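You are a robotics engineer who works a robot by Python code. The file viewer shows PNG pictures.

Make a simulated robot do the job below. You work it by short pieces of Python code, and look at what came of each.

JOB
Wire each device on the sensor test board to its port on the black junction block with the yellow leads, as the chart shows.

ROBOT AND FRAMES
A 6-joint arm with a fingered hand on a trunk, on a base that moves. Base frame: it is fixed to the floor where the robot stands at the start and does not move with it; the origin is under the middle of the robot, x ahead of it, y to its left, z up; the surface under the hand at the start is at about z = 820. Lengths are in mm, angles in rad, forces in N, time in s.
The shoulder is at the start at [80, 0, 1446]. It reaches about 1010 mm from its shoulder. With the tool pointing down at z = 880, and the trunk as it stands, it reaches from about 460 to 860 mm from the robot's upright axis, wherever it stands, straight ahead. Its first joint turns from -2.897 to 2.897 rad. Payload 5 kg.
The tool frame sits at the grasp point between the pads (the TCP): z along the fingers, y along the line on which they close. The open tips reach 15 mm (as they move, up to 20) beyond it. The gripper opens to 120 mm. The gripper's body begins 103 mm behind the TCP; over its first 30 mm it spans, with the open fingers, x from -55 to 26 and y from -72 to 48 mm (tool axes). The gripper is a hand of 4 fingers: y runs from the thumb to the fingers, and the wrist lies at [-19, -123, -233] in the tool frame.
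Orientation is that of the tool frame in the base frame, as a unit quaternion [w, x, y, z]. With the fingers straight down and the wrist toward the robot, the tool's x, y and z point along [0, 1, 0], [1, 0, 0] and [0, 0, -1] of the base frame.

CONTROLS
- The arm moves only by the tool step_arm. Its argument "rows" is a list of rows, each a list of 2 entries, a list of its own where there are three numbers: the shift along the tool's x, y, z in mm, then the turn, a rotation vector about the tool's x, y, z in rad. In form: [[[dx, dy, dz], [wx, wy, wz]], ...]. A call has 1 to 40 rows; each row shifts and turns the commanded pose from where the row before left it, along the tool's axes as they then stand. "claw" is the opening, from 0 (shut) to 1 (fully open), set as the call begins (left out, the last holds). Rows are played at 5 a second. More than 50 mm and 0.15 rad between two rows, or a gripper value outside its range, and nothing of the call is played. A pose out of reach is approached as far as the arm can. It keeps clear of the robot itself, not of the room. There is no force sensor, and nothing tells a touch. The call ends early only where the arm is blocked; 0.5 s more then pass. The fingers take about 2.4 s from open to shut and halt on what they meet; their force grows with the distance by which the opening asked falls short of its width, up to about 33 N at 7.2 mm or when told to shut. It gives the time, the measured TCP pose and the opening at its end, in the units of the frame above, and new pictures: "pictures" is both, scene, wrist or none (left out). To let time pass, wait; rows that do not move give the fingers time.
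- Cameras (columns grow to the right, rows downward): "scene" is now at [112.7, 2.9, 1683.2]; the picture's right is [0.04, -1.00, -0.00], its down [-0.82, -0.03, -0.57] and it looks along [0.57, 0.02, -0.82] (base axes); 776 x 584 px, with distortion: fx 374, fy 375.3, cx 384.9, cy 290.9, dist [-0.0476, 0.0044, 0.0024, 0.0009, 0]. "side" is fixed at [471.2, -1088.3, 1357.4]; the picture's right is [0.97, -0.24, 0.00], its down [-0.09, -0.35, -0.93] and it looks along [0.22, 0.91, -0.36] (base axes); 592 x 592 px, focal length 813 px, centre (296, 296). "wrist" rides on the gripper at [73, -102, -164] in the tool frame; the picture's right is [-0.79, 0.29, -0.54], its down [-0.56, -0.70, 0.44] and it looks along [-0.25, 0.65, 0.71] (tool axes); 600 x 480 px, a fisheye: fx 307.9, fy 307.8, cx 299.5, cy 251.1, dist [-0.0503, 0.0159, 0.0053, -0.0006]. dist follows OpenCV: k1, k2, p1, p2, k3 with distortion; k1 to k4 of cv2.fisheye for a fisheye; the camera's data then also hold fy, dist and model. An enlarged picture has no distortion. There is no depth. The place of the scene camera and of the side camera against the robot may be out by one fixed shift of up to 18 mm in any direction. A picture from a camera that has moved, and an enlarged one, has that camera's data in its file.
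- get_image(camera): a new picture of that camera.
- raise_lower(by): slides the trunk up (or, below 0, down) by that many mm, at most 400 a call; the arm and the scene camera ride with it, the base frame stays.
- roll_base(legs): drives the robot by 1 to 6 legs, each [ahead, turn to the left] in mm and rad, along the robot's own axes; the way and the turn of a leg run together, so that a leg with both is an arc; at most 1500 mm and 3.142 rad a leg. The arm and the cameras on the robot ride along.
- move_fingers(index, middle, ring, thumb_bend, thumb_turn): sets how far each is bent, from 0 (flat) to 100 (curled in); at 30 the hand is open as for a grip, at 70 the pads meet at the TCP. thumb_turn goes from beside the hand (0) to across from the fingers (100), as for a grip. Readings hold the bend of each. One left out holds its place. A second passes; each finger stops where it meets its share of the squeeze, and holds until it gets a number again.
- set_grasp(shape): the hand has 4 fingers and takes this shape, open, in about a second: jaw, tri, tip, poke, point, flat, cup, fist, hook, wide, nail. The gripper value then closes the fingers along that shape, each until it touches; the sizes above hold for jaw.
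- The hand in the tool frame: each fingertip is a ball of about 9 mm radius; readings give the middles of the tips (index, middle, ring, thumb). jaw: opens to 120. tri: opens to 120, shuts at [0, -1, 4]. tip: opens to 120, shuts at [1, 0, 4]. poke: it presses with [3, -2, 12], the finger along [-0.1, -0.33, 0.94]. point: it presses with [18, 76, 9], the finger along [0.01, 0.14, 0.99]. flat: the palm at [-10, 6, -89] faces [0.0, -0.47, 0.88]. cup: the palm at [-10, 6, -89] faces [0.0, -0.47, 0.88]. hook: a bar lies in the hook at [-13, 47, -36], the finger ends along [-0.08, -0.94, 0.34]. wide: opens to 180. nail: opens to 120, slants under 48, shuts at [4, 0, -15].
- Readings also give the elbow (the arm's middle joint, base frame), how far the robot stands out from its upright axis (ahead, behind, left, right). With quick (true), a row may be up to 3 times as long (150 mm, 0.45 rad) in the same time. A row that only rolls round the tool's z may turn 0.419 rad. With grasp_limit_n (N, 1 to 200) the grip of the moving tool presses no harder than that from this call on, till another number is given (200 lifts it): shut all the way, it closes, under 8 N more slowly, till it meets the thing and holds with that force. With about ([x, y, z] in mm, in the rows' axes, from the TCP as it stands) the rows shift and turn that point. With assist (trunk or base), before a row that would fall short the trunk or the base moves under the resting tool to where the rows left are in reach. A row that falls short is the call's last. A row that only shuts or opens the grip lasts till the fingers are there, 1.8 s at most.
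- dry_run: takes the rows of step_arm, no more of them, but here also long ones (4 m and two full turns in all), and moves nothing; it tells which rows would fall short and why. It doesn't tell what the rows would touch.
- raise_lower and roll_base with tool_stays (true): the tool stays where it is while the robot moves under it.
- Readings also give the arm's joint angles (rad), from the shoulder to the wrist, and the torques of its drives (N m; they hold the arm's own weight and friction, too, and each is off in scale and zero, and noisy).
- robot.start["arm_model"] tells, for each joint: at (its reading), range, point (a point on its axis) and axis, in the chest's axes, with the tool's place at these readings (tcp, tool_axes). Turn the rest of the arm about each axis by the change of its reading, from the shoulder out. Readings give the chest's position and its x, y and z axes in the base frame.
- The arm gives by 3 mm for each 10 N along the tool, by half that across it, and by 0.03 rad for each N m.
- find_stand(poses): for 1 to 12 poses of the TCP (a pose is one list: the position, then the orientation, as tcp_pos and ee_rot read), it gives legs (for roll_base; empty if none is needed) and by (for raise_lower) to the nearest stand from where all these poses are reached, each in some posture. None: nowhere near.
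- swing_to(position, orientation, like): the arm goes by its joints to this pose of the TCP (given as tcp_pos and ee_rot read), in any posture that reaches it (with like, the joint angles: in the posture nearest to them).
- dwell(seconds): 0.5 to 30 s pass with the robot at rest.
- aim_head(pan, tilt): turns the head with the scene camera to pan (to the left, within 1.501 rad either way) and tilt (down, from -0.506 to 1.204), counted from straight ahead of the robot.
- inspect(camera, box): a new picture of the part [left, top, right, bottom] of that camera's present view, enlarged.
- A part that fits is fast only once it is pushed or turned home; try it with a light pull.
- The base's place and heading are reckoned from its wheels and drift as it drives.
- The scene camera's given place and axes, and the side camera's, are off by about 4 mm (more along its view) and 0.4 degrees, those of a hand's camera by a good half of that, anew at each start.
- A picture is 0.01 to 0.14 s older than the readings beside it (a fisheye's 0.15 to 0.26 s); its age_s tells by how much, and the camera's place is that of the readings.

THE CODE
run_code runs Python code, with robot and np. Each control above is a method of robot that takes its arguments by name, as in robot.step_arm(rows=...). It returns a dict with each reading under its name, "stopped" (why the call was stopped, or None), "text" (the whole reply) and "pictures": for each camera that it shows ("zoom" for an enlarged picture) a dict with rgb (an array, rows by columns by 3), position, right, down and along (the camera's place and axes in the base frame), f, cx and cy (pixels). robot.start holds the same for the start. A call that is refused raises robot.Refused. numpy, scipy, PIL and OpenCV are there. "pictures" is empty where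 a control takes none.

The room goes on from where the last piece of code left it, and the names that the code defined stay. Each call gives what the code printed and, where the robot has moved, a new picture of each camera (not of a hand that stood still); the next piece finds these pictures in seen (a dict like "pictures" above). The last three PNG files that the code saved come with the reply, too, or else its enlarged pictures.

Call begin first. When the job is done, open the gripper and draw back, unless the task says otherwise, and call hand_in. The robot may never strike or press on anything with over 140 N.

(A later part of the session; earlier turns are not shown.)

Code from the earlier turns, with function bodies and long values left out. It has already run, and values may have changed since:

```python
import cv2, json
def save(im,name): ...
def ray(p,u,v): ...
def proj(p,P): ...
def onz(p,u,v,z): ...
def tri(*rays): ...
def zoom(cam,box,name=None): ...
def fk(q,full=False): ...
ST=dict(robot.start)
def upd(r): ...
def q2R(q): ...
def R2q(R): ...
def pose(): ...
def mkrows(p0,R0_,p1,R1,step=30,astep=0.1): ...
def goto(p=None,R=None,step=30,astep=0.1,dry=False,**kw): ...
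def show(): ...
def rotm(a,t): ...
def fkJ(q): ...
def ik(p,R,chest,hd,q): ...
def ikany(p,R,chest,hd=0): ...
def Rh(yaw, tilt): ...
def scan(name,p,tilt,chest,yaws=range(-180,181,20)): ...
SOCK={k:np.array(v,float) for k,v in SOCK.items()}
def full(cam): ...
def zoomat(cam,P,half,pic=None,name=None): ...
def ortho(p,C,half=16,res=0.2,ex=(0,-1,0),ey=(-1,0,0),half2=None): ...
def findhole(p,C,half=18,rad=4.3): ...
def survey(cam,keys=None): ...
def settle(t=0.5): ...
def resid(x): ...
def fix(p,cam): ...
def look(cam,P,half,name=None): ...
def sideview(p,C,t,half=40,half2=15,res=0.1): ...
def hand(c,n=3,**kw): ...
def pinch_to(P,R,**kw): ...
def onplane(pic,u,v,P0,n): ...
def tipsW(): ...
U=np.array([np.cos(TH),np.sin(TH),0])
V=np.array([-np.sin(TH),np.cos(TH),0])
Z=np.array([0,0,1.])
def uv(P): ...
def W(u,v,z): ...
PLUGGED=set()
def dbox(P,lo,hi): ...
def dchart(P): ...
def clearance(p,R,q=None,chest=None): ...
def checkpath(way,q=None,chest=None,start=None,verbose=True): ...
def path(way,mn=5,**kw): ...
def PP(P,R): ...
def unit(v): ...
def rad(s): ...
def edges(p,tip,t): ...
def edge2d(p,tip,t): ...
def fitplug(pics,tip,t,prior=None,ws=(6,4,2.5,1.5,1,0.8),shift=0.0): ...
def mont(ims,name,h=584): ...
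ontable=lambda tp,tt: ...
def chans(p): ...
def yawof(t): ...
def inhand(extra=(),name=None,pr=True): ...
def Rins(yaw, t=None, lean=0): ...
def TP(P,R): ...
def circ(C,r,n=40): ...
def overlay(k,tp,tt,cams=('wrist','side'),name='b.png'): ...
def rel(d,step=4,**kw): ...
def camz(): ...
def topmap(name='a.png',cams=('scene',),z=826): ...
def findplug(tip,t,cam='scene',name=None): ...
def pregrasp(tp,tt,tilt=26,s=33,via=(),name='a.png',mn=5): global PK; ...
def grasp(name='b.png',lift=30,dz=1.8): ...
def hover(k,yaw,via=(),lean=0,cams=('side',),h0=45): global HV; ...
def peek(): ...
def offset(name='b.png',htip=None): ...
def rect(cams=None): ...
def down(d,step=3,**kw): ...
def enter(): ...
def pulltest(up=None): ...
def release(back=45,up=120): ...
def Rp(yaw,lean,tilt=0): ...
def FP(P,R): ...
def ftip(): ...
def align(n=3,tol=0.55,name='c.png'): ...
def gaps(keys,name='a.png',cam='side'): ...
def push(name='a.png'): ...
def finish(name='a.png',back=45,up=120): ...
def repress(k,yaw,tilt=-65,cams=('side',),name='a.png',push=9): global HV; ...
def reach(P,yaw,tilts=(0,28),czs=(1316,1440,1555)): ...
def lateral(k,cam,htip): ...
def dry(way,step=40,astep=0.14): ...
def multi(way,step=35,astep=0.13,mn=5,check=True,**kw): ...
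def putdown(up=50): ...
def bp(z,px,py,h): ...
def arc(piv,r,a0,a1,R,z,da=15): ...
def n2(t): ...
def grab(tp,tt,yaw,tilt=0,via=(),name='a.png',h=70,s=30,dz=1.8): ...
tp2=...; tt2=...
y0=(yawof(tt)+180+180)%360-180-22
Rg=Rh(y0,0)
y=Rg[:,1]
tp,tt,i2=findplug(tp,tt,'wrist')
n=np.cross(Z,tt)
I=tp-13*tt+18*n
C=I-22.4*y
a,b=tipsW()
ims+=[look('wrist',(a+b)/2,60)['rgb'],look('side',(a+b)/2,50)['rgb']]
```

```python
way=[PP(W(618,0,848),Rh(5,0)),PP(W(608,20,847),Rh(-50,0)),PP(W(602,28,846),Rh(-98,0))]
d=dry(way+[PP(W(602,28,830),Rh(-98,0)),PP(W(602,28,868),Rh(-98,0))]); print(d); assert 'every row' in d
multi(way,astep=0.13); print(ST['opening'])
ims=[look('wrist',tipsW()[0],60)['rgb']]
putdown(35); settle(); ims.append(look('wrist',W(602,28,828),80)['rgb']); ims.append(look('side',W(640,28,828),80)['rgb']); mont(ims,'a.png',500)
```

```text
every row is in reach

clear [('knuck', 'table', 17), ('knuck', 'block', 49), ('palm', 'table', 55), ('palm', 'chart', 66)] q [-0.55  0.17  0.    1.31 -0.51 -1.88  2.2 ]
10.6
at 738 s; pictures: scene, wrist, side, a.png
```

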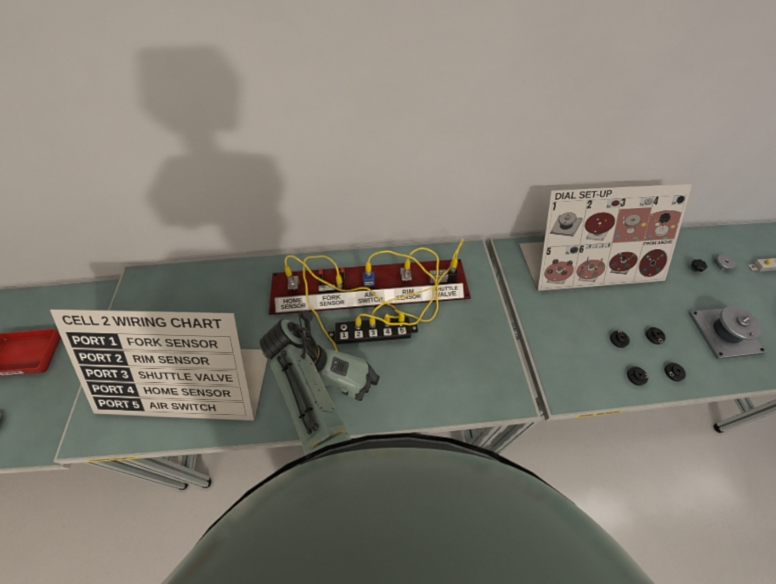

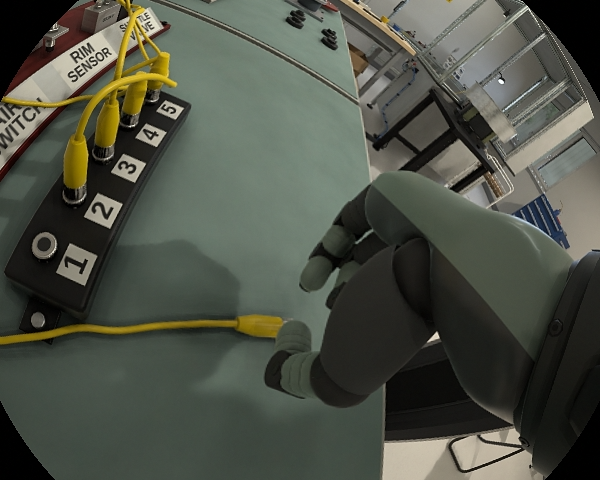

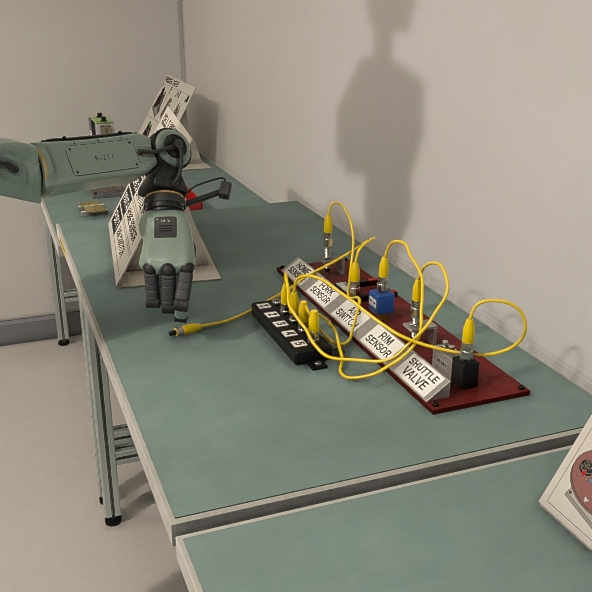

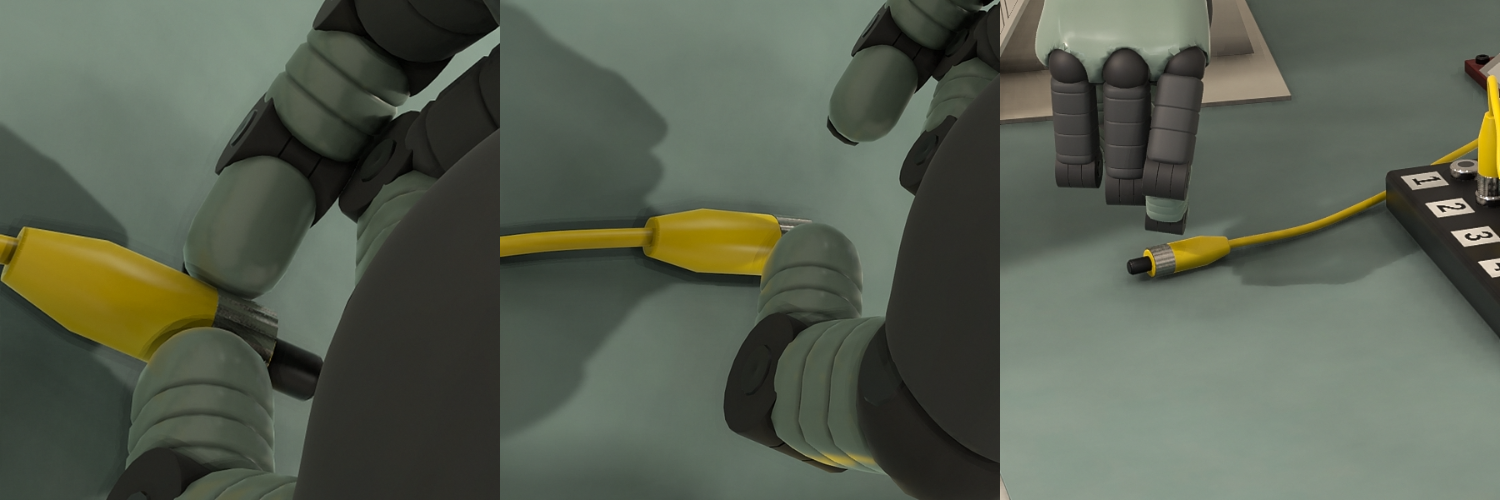

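```python
tp,tt,_=findplug(W(575,22,827.5),unit(-U-0.25*V),'side','a.png'); G=tp-33*tt
for cz in (1470,1485,1500,1515,1530):
  for tl in (24,27):
    Rg=Rh(yawof(tt),tl); out=[]
    for h in (0,30,60):
        p,R_=PP(G+h*Z,Rg); q,o=clearance(p,R_,q=[0.1,0.3,0,1.5,0.7,-1.7,-1.5],chest=[132,0,cz])
        out.append(None if q is None else (q[[1,3,5]].round(2).tolist(),round(o[0][0]),o[0][1:]))
    print(cz,tl,out)
```

```text
plug side tip uv [578.02  29.61 827.79] yaw -251.1 [77]
1470 24 [([0.43, 0.95, -1.91], -3, ('knuck', 'table')), ([0.41, 1.08, -2.0], 27, ('knuck', 'table')), None]
1470 27 [([0.47, 0.87, -1.91], -5, ('knuck', 'table')), ([0.44, 1.01, -2.01], 25, ('knuck', 'table')), None]
1485 24 [([0.45, 0.88, -1.86], -3, ('knuck', 'table')), ([0.42, 1.02, -1.96], 27, ('knuck', 'table')), None]
1485 27 [([0.5, 0.78, -1.86], -5, ('knuck', 'table')), ([0.46, 0.94, -1.96], 25, ('knuck', 'table')), None]
1500 24 [([0.48, 0.79, -1.81], -3, ('knuck', 'table')), ([0.43, 0.95, -1.91], 27, ('knuck', 'table')), ([0.41, 1.08, -2.0], 57, ('knuck', 'table'))]
1500 27 [([0.53, 0.68, -1.79], -5, ('knuck', 'table')), ([0.47, 0.87, -1.91], 25, ('knuck', 'table')), ([0.44, 1.01, -2.01], 55, ('knuck', 'table'))]
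1515 24 [([0.51, 0.69, -1.74], -3, ('knuck', 'table')), ([0.45, 0.88, -1.86], 27, ('knuck', 'table')), ([0.42, 1.02, -1.96], 57, ('knuck', 'table'))]
1515 27 [([0.57, 0.54, -1.72], -5, ('knuck', 'table')), ([0.5, 0.78, -1.86], 25, ('knuck', 'table')), ([0.46, 0.94, -1.96], 55, ('knuck', 'table'))]
1530 24 [([0.55, 0.55, -1.67], -3, ('knuck', 'table')), ([0.48, 0.79, -1.81], 27, ('knuck', 'table')), ([0.43, 0.95, -1.91], 57, ('knuck', 'table'))]
1530 27 [([0.69, 0.25, -1.57], -5, ('knuck', 'table')), ([0.53, 0.68, -1.79], 25, ('knuck', 'table')), ([0.47, 0.87, -1.91], 55, ('knuck', 'table'))]
at 738 s; pictures: a.png
```

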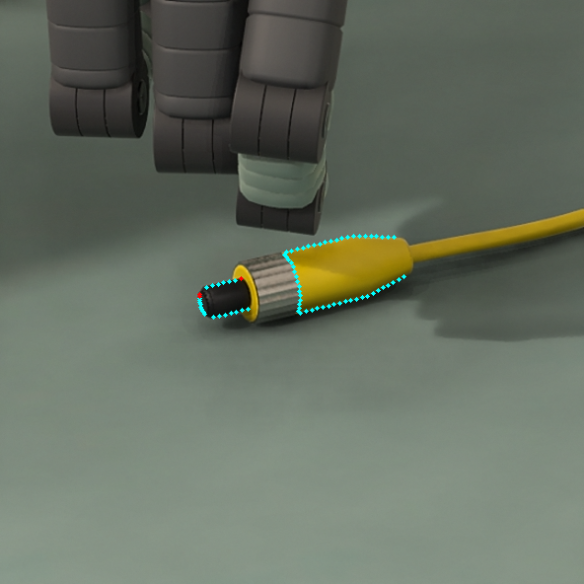

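```python
Rg=Rh(yawof(tt),27)
way=[PP(W(615,15,885),Rh(-60,0)),PP(W(625,25,940),Rh(20,0))]
d=dry(way); print(d); assert 'every row' in d
multi(way,astep=0.14)
upd(robot.raise_lower(by=1502-ST['chest position'][2]))
way=[PP(G+65*Z,Rh(80,10)),PP(G+42*Z,Rg),PP(G+16*Z,Rg)]
d=dry(way+[PP(G,Rg)]); print(d); assert 'every row' in d
multi(way); settle()
tp,tt,ims=findplug(tp,tt,'wrist','a.png'); PK=dict(tp=tp,tt=tt,tilt=27,s=33); print(ST['chest position'],ST['joint angles'])
```

```text
every row is in reach

clear [('knuck', 'table', 40), ('palm', 'table', 78), ('palm', 'chart', 78), ('knuck', 'block', 82)] q [-0.13 -0.19  0.    1.98  0.14 -1.16 -0.24]
every row is in reach

clear [('knuck', 'table', 11), ('palm', 's2', 34), ('palm', 's3', 38), ('palm', 'table', 47)] q [-0.06  0.51  0.    0.74  0.53 -1.83 -1.69]
plug wrist tip uv [575.74  28.1  827.8 ] yaw -251.0 [55]
[130.5, 0.9, 1505.9] [-0.059, 0.506, 0.0, 0.756, 0.529, -1.847, -1.691]
at 746 s; pictures: scene, wrist, side, a.png
```

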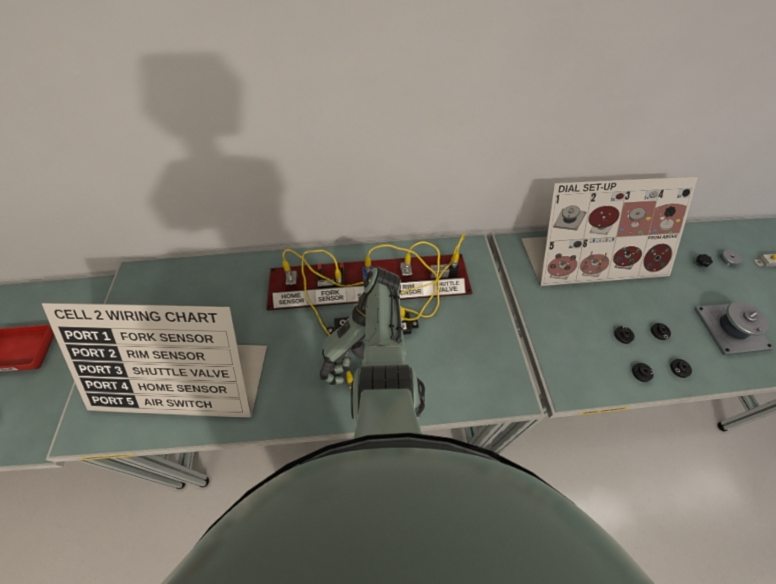

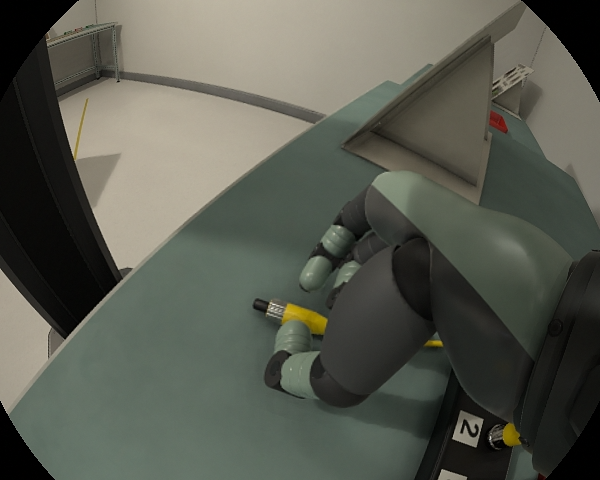

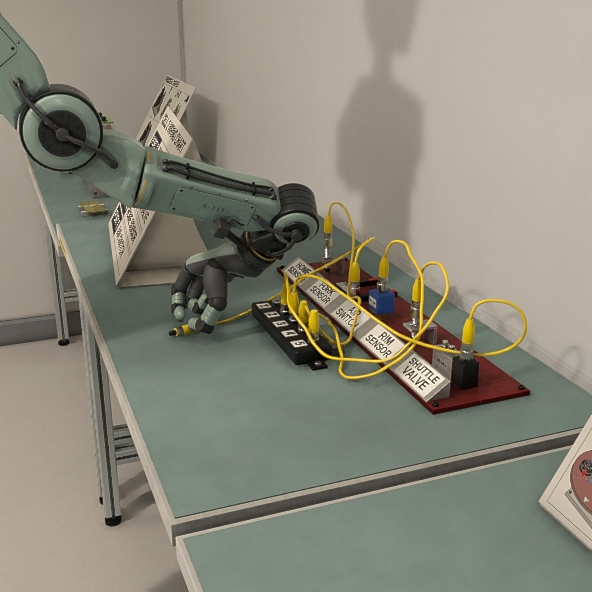

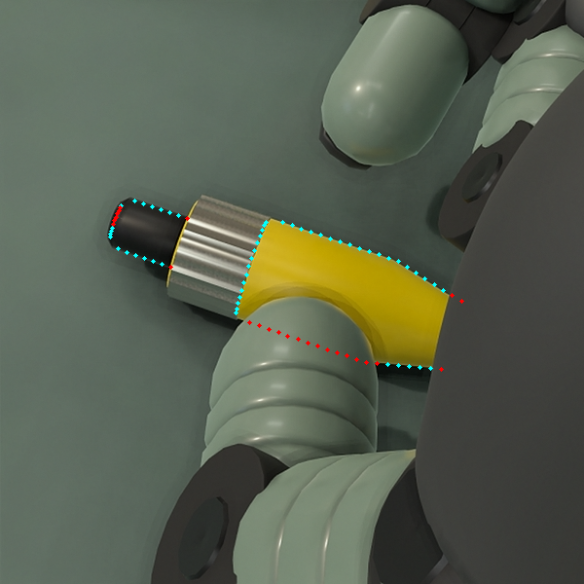

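```python
grasp()
```

```text
down: tips z 830.4 831.2 [[4.0, 23.3, -15.0], [-11.4, -3.5, -55.4], [-33.0, -9.1, -65.9], [2.7, -22.5, -16.6]] [-0.47, 21.82, -0.59, 6.28, 1.17, -1.22, 0.05]
shut: tips z 830.4 831.7 8.4
inhand tip [29.7  -5.57 -0.27] tilt xz 25.4 xy -4.6 s 29.6 t [-0.92 -0.4   0.03] [55] open 8.4
inhand tip [31.91 -6.3   2.05] tilt xz 25.8 xy -5.2 s 32.9 t [-0.91 -0.41  0.02] [52] open 6.3
at 752 s; pictures: scene, wrist, side, b.png
```

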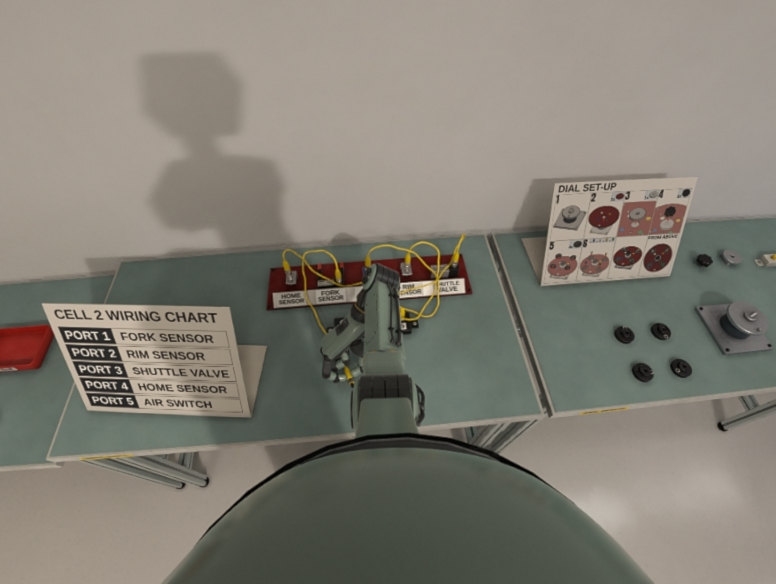

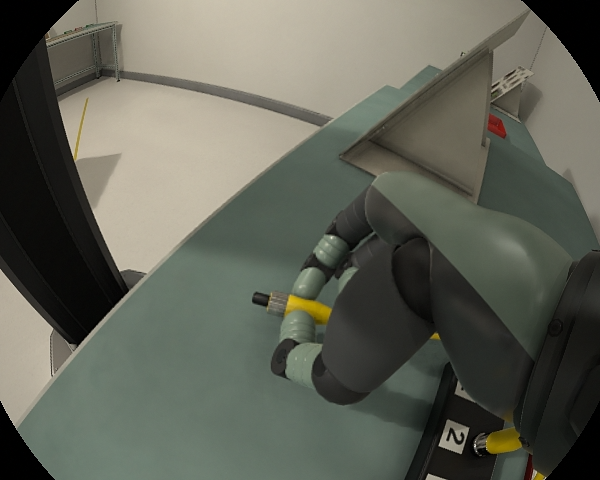

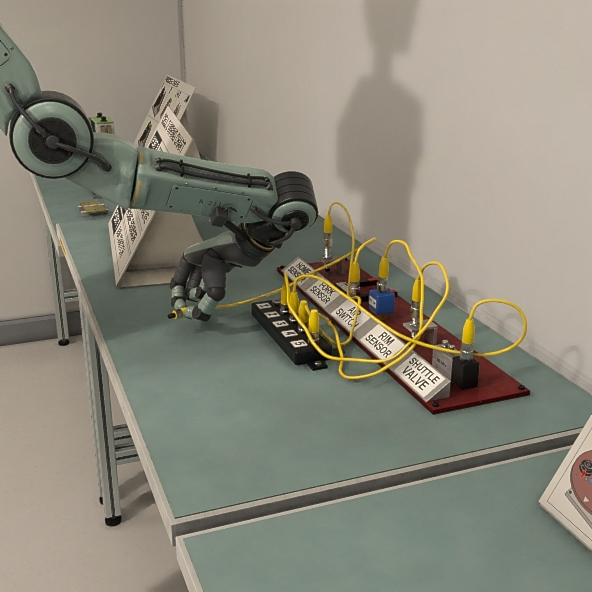

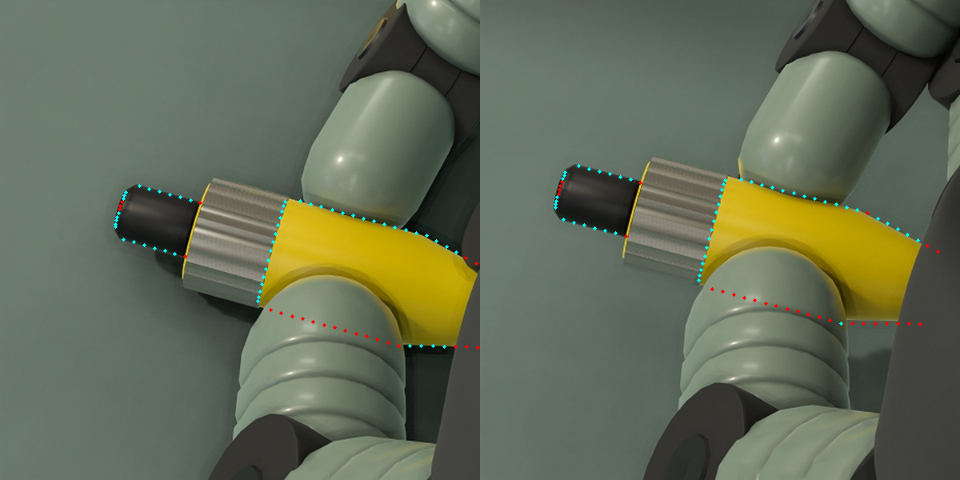

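```python
Ri=Rins(50,lean=-1.5); S=SOCK['1']
way=[PP(W(635,50,915),Rh(85,5)),TP(W(775,55,1090),Ri)]
d=dry(way); print(d); assert 'every row' in d
multi(way)
upd(robot.raise_lower(by=1345-ST['chest position'][2])); settle()
tp,tt,ims=inhand(extra=('side',),name='a.png'); print(uv(tp),ST['chest position'])
look('side',W(810,60,910),130,'b.png');
```

```text
every row is in reach

clear [('knuck', 'table', 42), ('palm', 's2', 60), ('knuck', 'block', 65), ('palm', 's3', 67)] q [-0.5   0.02  0.    2.03 -0.62 -0.89 -0.67]
inhand tip [33.04 -3.41  0.65] tilt xz 23.4 xy -2.0 s 32.6 t [ 0.03  0.05 -1.  ] [47, 48] open 6.7
[775.67  56.63 932.01] [130.5, 0.2, 1345.1]
at 759 s; pictures: scene, wrist, side, a.png, b.png
```

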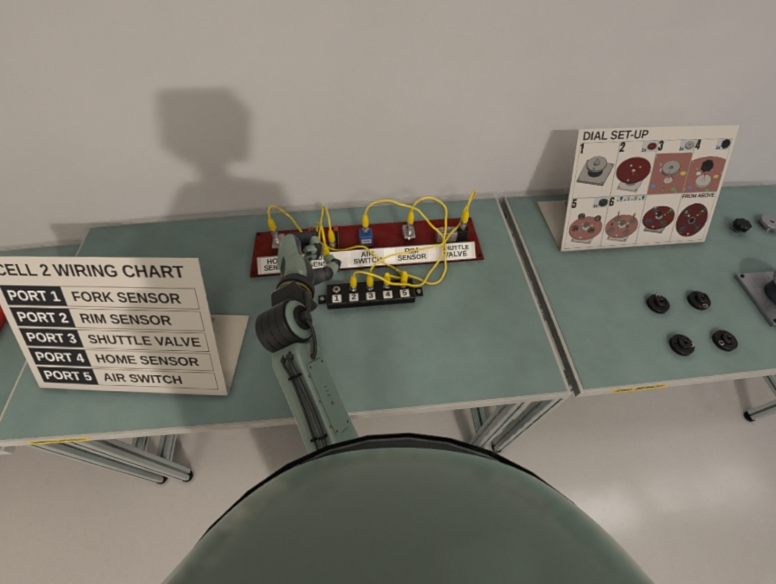

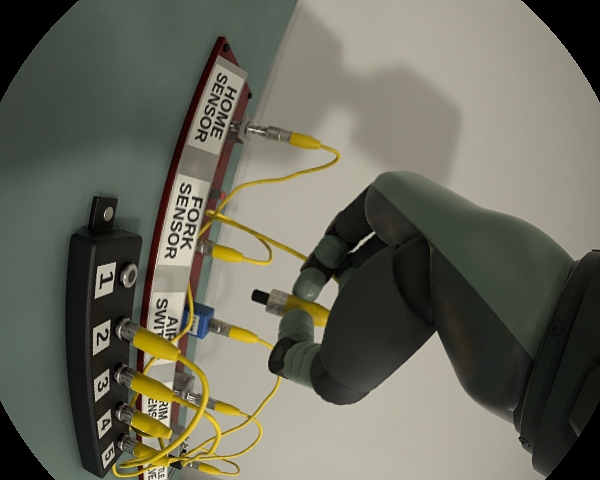

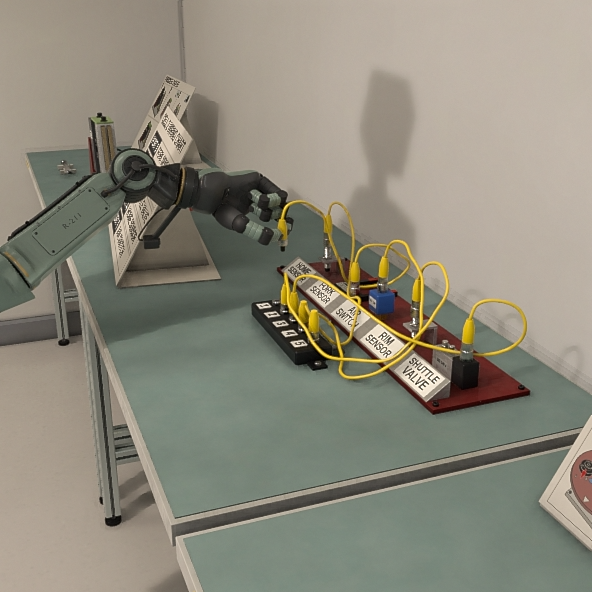

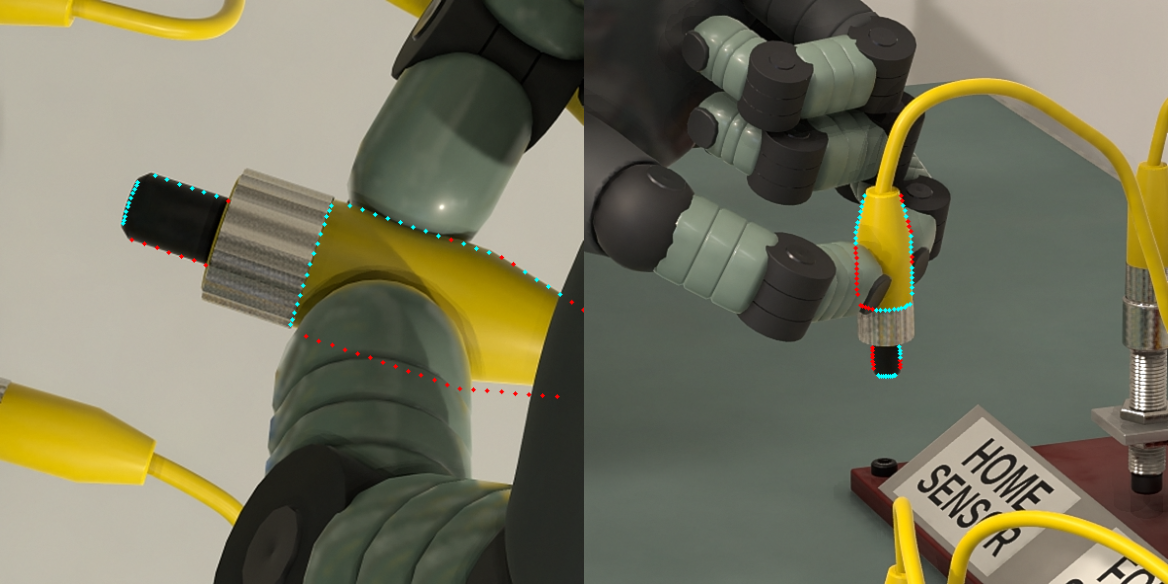

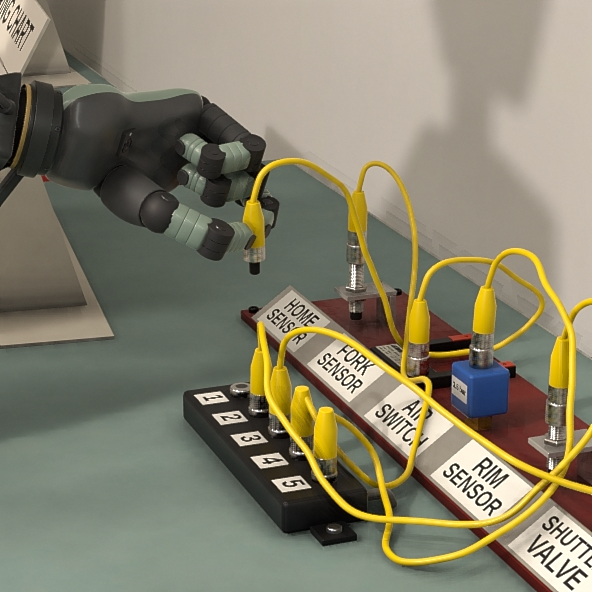

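```python
Ri=Rins(48,lean=-1.0)
hover('1',48,via=[TP(W(765,54,905),Ri)],h0=28,lean=0.5)
offset('c.png',htip=4)
```

```text
clear [('knuck', 's2', 19), ('knuck', 'block', 42), ('cam', 'table', 44), ('knuck', 's3', 46)] q [-0.53 -0.04  0.    1.9  -0.79 -0.8  -0.51]
inhand tip [32.55 -3.42 -0.97] tilt xz 23.1 xy -1.9 s 31.5 t [ 0.01 -0.01 -1.  ] [39, 46] open 6.7
off [-0.07  0.37 12.16]
clear [('knuck', 's2', 18), ('knuck', 'block', 32), ('cam', 'table', 37), ('knuck', 's1', 38)] q [-0.51 -0.04  0.    1.88 -0.77 -0.79 -0.5 ]
inhand tip [32.17 -4.31 -0.89] tilt xz 23.2 xy -1.6 s 31.2 t [-0.    0.01 -1.  ] [54, 52] open 6.7
off [ 0.01 -0.18  3.71] cam [572.36 109.49 878.61] [-0.6, 12.66, -0.62, 9.61, -0.81, 1.41, 0.1]
lateral [0.6  2.51] offset [ 2.28 -1.06] h 4.0
at 762 s; pictures: scene, wrist, side, a.png, b.png, c.png
```

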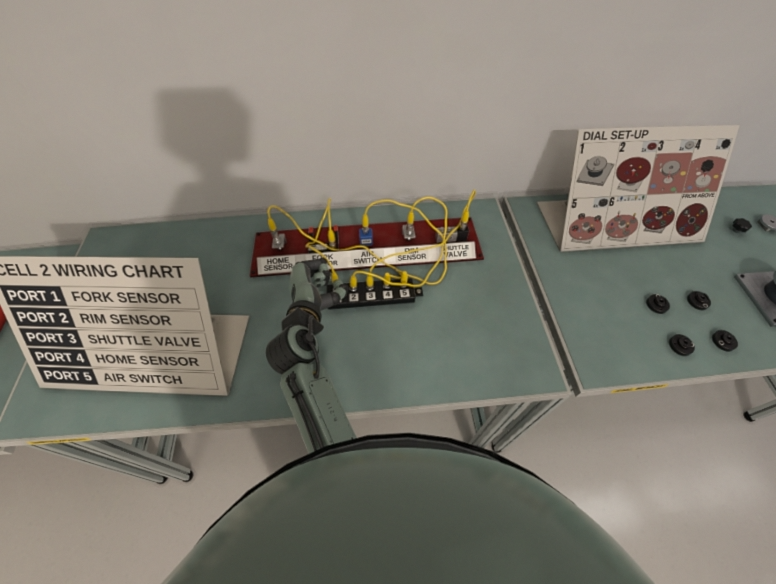

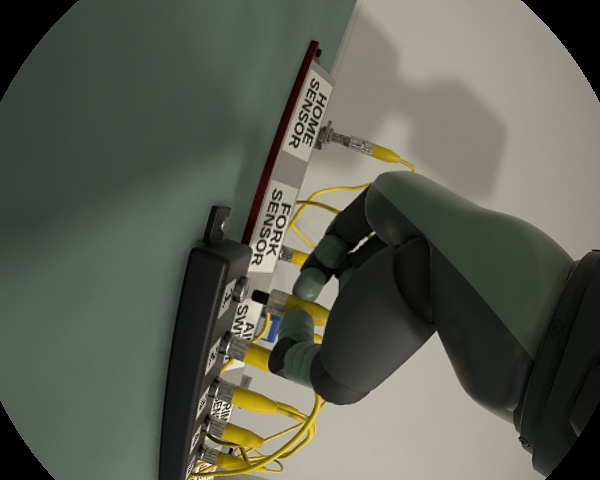

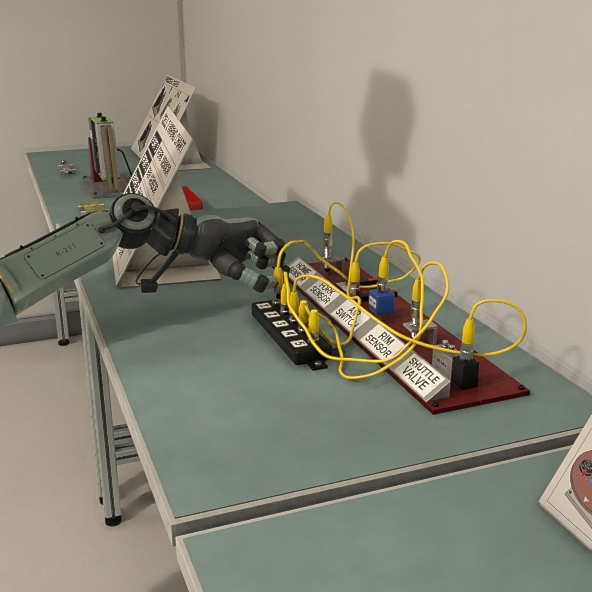

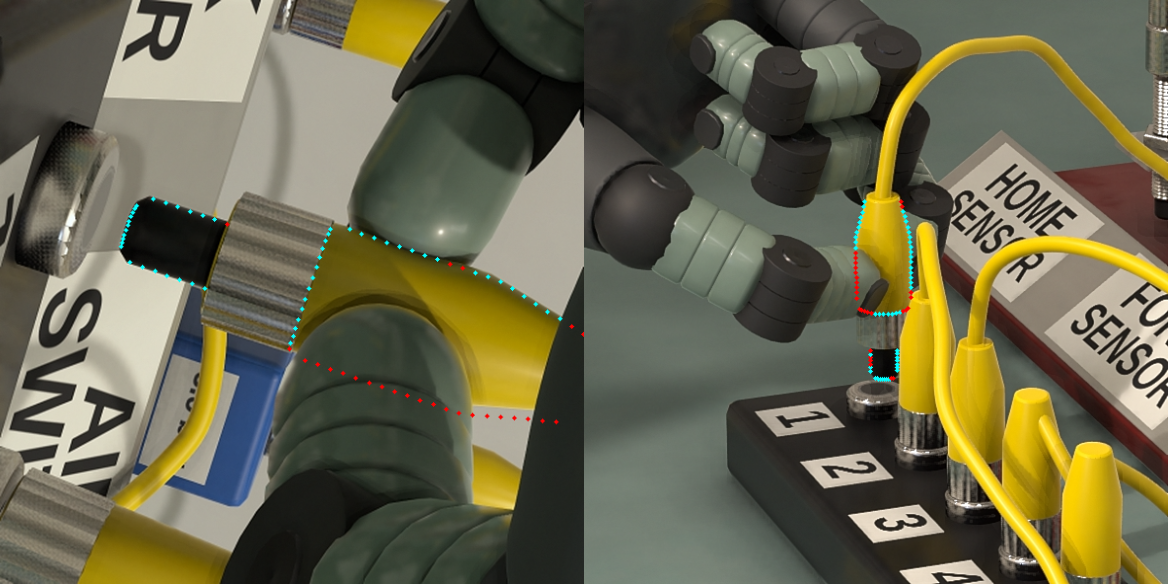

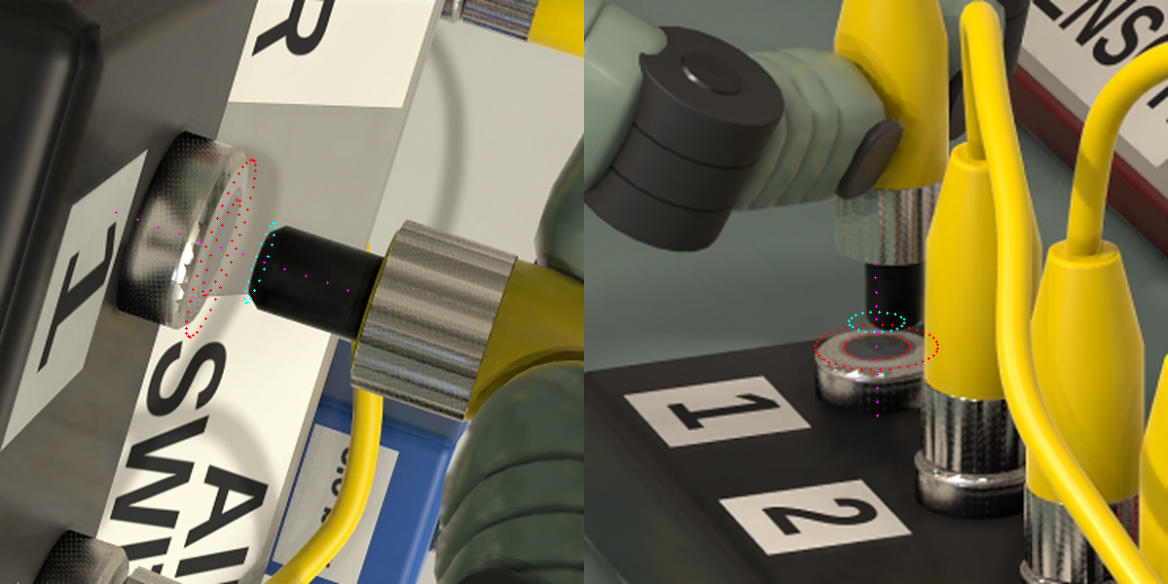

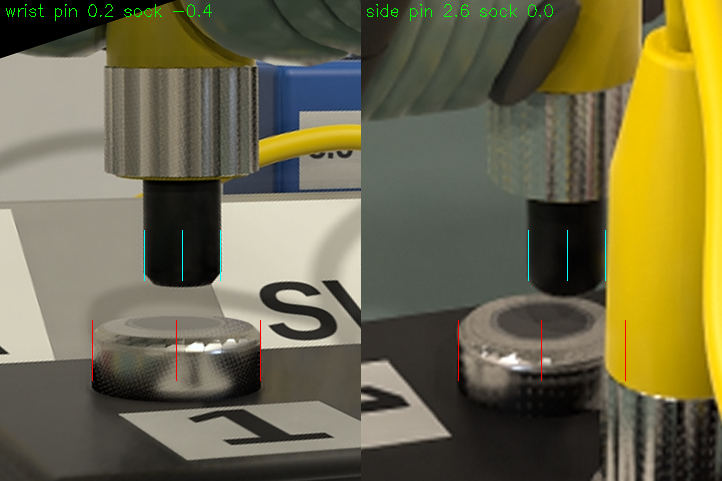

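```python
print(align())
```

```text
lateral [0.1  0.06] offset [ 0.03 -0.11] h 4.0
True
at 763 s; pictures: scene, wrist, side, c.png
```

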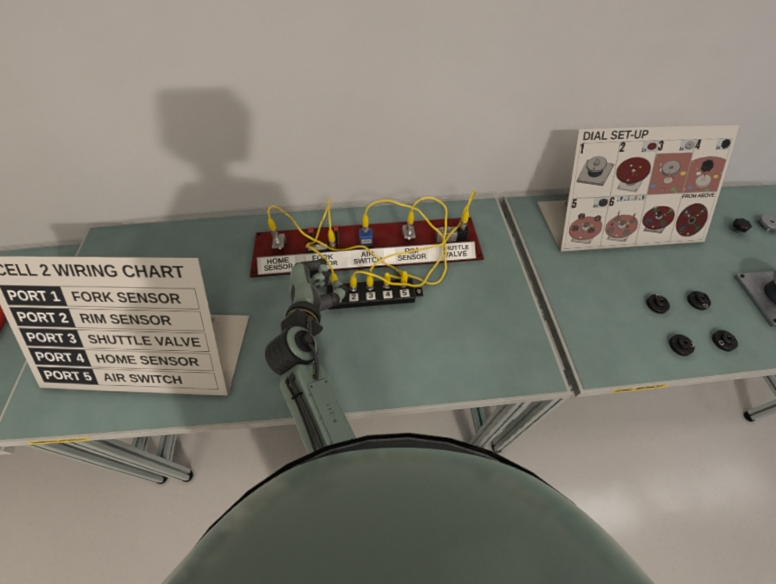

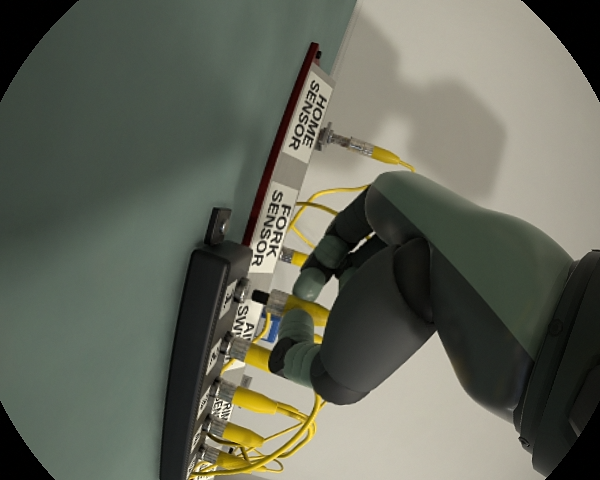

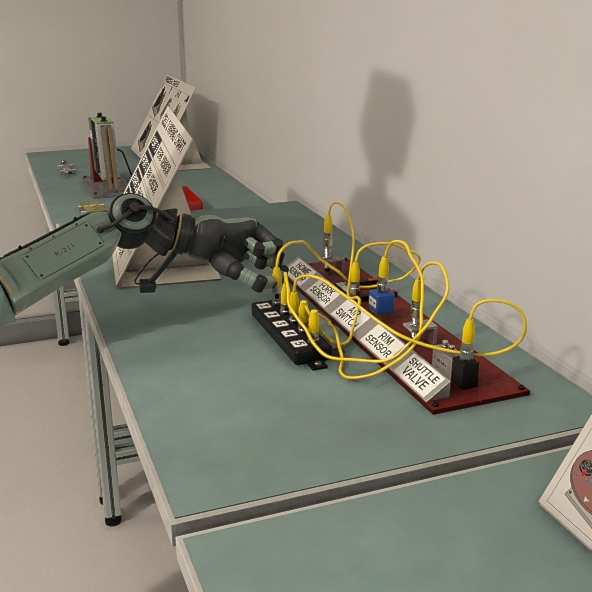

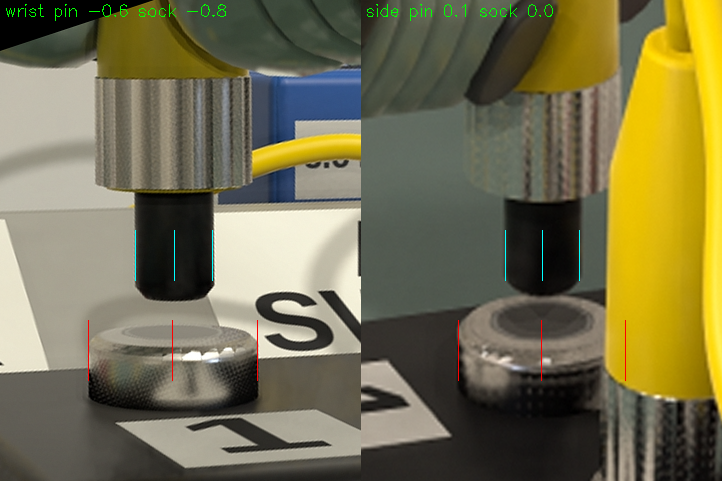

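```python
push()
```

```text
tq0 13.83 9.65
cmd 8 moved [-1.3  1.5 -8.9] tq 11.33 8.24 camz 871
cmd 14 moved [ -0.2   2.2 -11.7] tq 8.45 5.96 camz 868
cmd 20 moved [ -1.8   1.1 -12.6] tq 6.09 3.92 camz 867
cmd 22 moved [  0.    2.3 -18.6] tq 6.63 4.34 camz 861
at 768 s; pictures: scene, wrist, side, a.png
```

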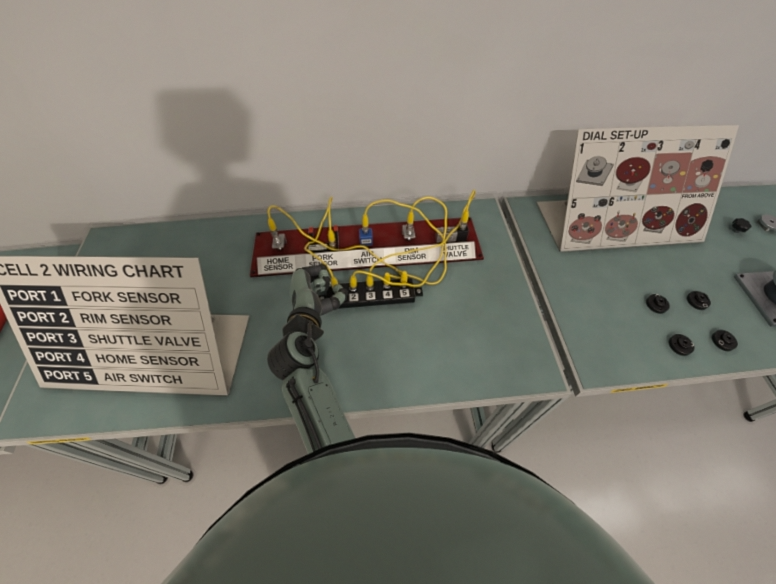

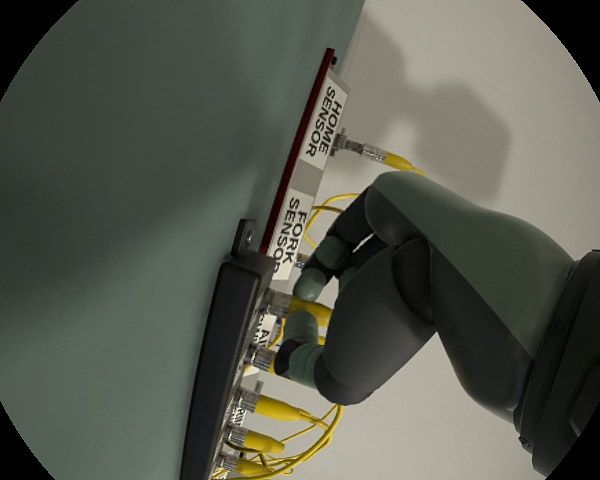

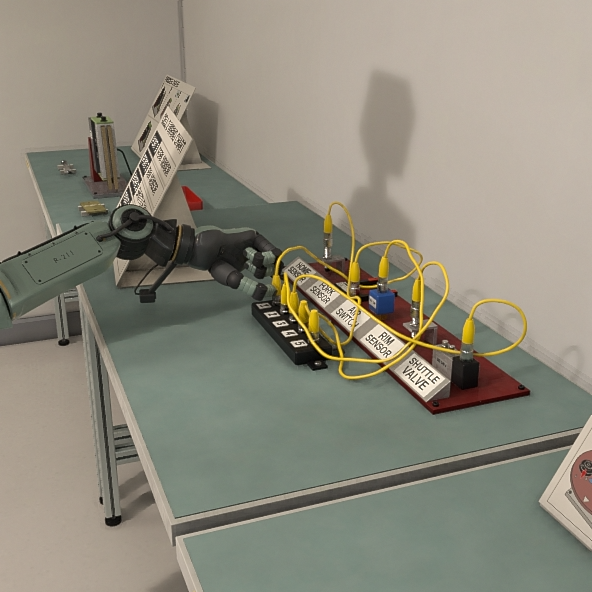

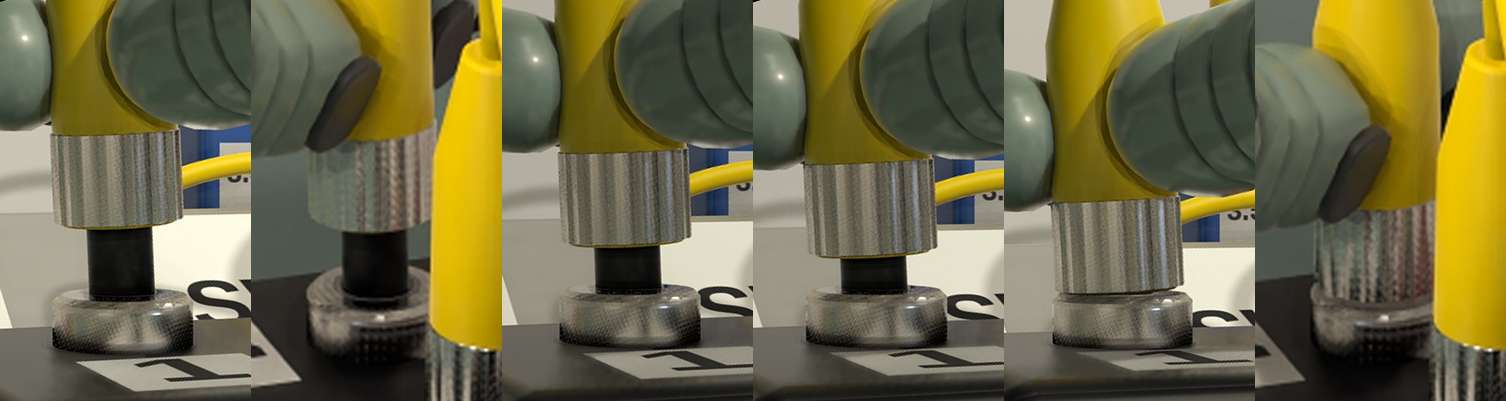

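```python
d=SOCK['1']-camz(); d[2]=0; r=np.cross(unit(d),Z)
rel(1.5*r); settle()
ims=down(2.5,step=2)[:1]; ims+=pulltest(); ims+=down(9)[:1]; mont(ims,'a.png',401)
rel([0,0,7.5],step=4); rel([0,0,-2.5],step=3); hand(0.24,n=3); PLUGGED.add('1')
p,R=pose(); zz=R[:,2].copy(); multi([(p-45*zz+[0,0,6],R)],step=12,check=False); settle()
ims=[]
gaps(['1','2','3','4','5'],'b.png'); gaps(['home','fork','air','rim','shut'],'c.png')
```

```text
cmd 25 moved [ -1.8   1.1 -18.8] tq 4.37 2.53 camz 861
cmd 16 moved [ -0.1   0.6 -17.9] tq 13.98 11.27 camz 863
cmd 25 moved [ -0.8   1.  -21.2] tq 7.15 4.96 camz 858
1 depth 11.0 [46]; 2 depth 11.1 [30]; 3 depth 10.8 [29]; 4 depth 11.0 [28]; 5 depth 10.8 [39]; 
home depth 11.1 [47]; fork depth 10.7 [35]; air depth 10.5 [47]; rim depth 10.8 [32]; shut depth 10.8 [47];
at 778 s; pictures: scene, wrist, side, a.png, b.png, c.png
```

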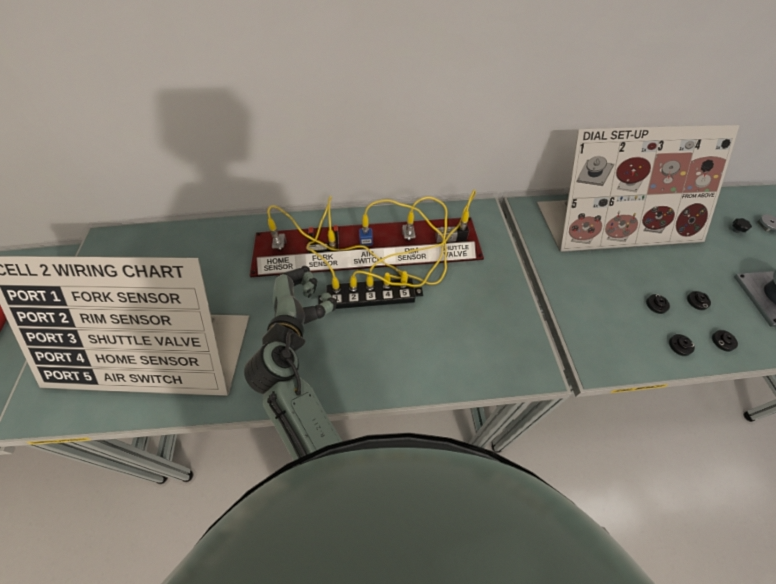

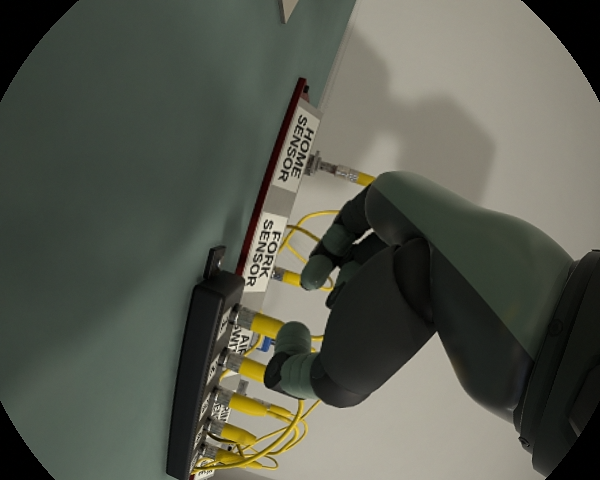

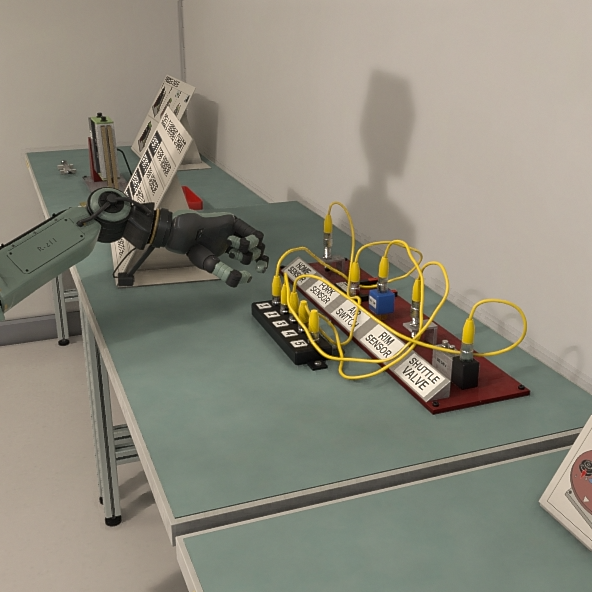

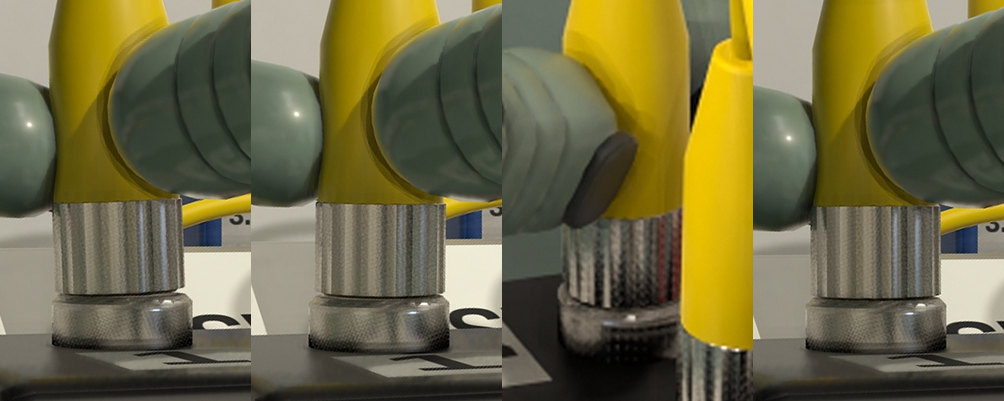

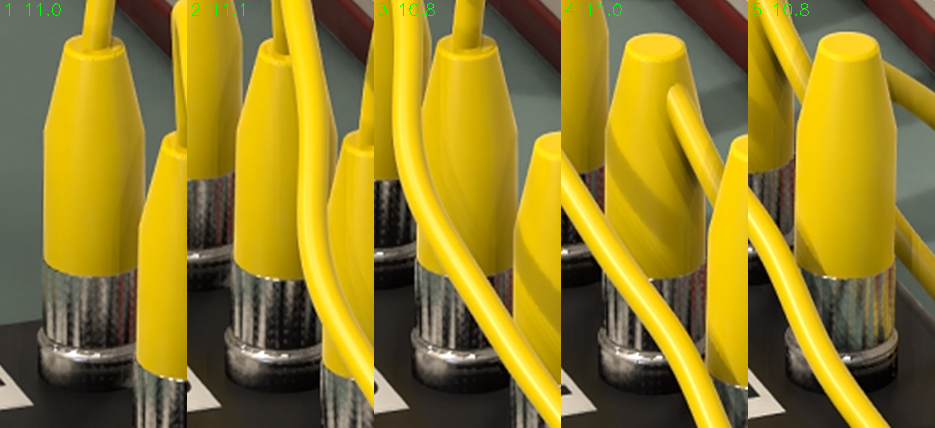

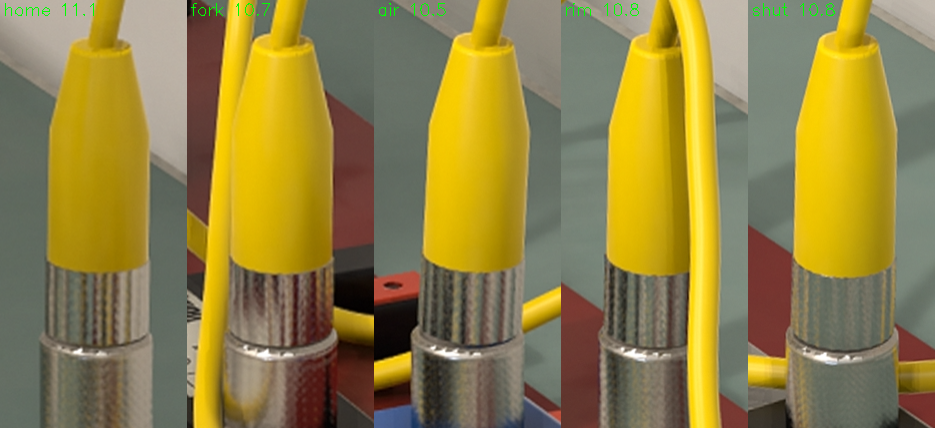

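```python
def wview(keys,name):
    ims=[]; pic=fix(full('wrist'),'wrist')
    for k in keys:
        z=zoomat('wrist',SOCK[k]+[0,0,12],26,pic)
        if z is None: continue
        z=fix(z,'wrist'); d=SOCK[k]-z['position']; d[2]=0; r=np.cross(unit(d),Z)
        im=ortho(z,SOCK[k]+[0,0,10],14,0.1,r,-Z,22)[0].copy(); cv2.putText(im,k,(3,18),0,0.7,(0,255,0),2); ims.append(im)
    mont(ims,name,441)
p,R=pose()
way=[(p+20*Z,R),(p+W(10,-20,45)-W(0,0,0),R)]
multi(way); settle(); print(uv(camz()))
wview(['1','2','3','4','5'],'a.png'); wview(['home','fork','air','rim','shut'],'b.png')
```

```text
clear [('knuck', 's1', 43), ('knuck', 's2', 52), ('knuck', 'block', 61), ('cam', 'table', 61)] q [-0.57 -0.04  0.    2.04 -0.74 -0.93 -0.58]
[550.61 121.75 931.01]
at 779 s; pictures: scene, wrist, side, a.png, b.png
```

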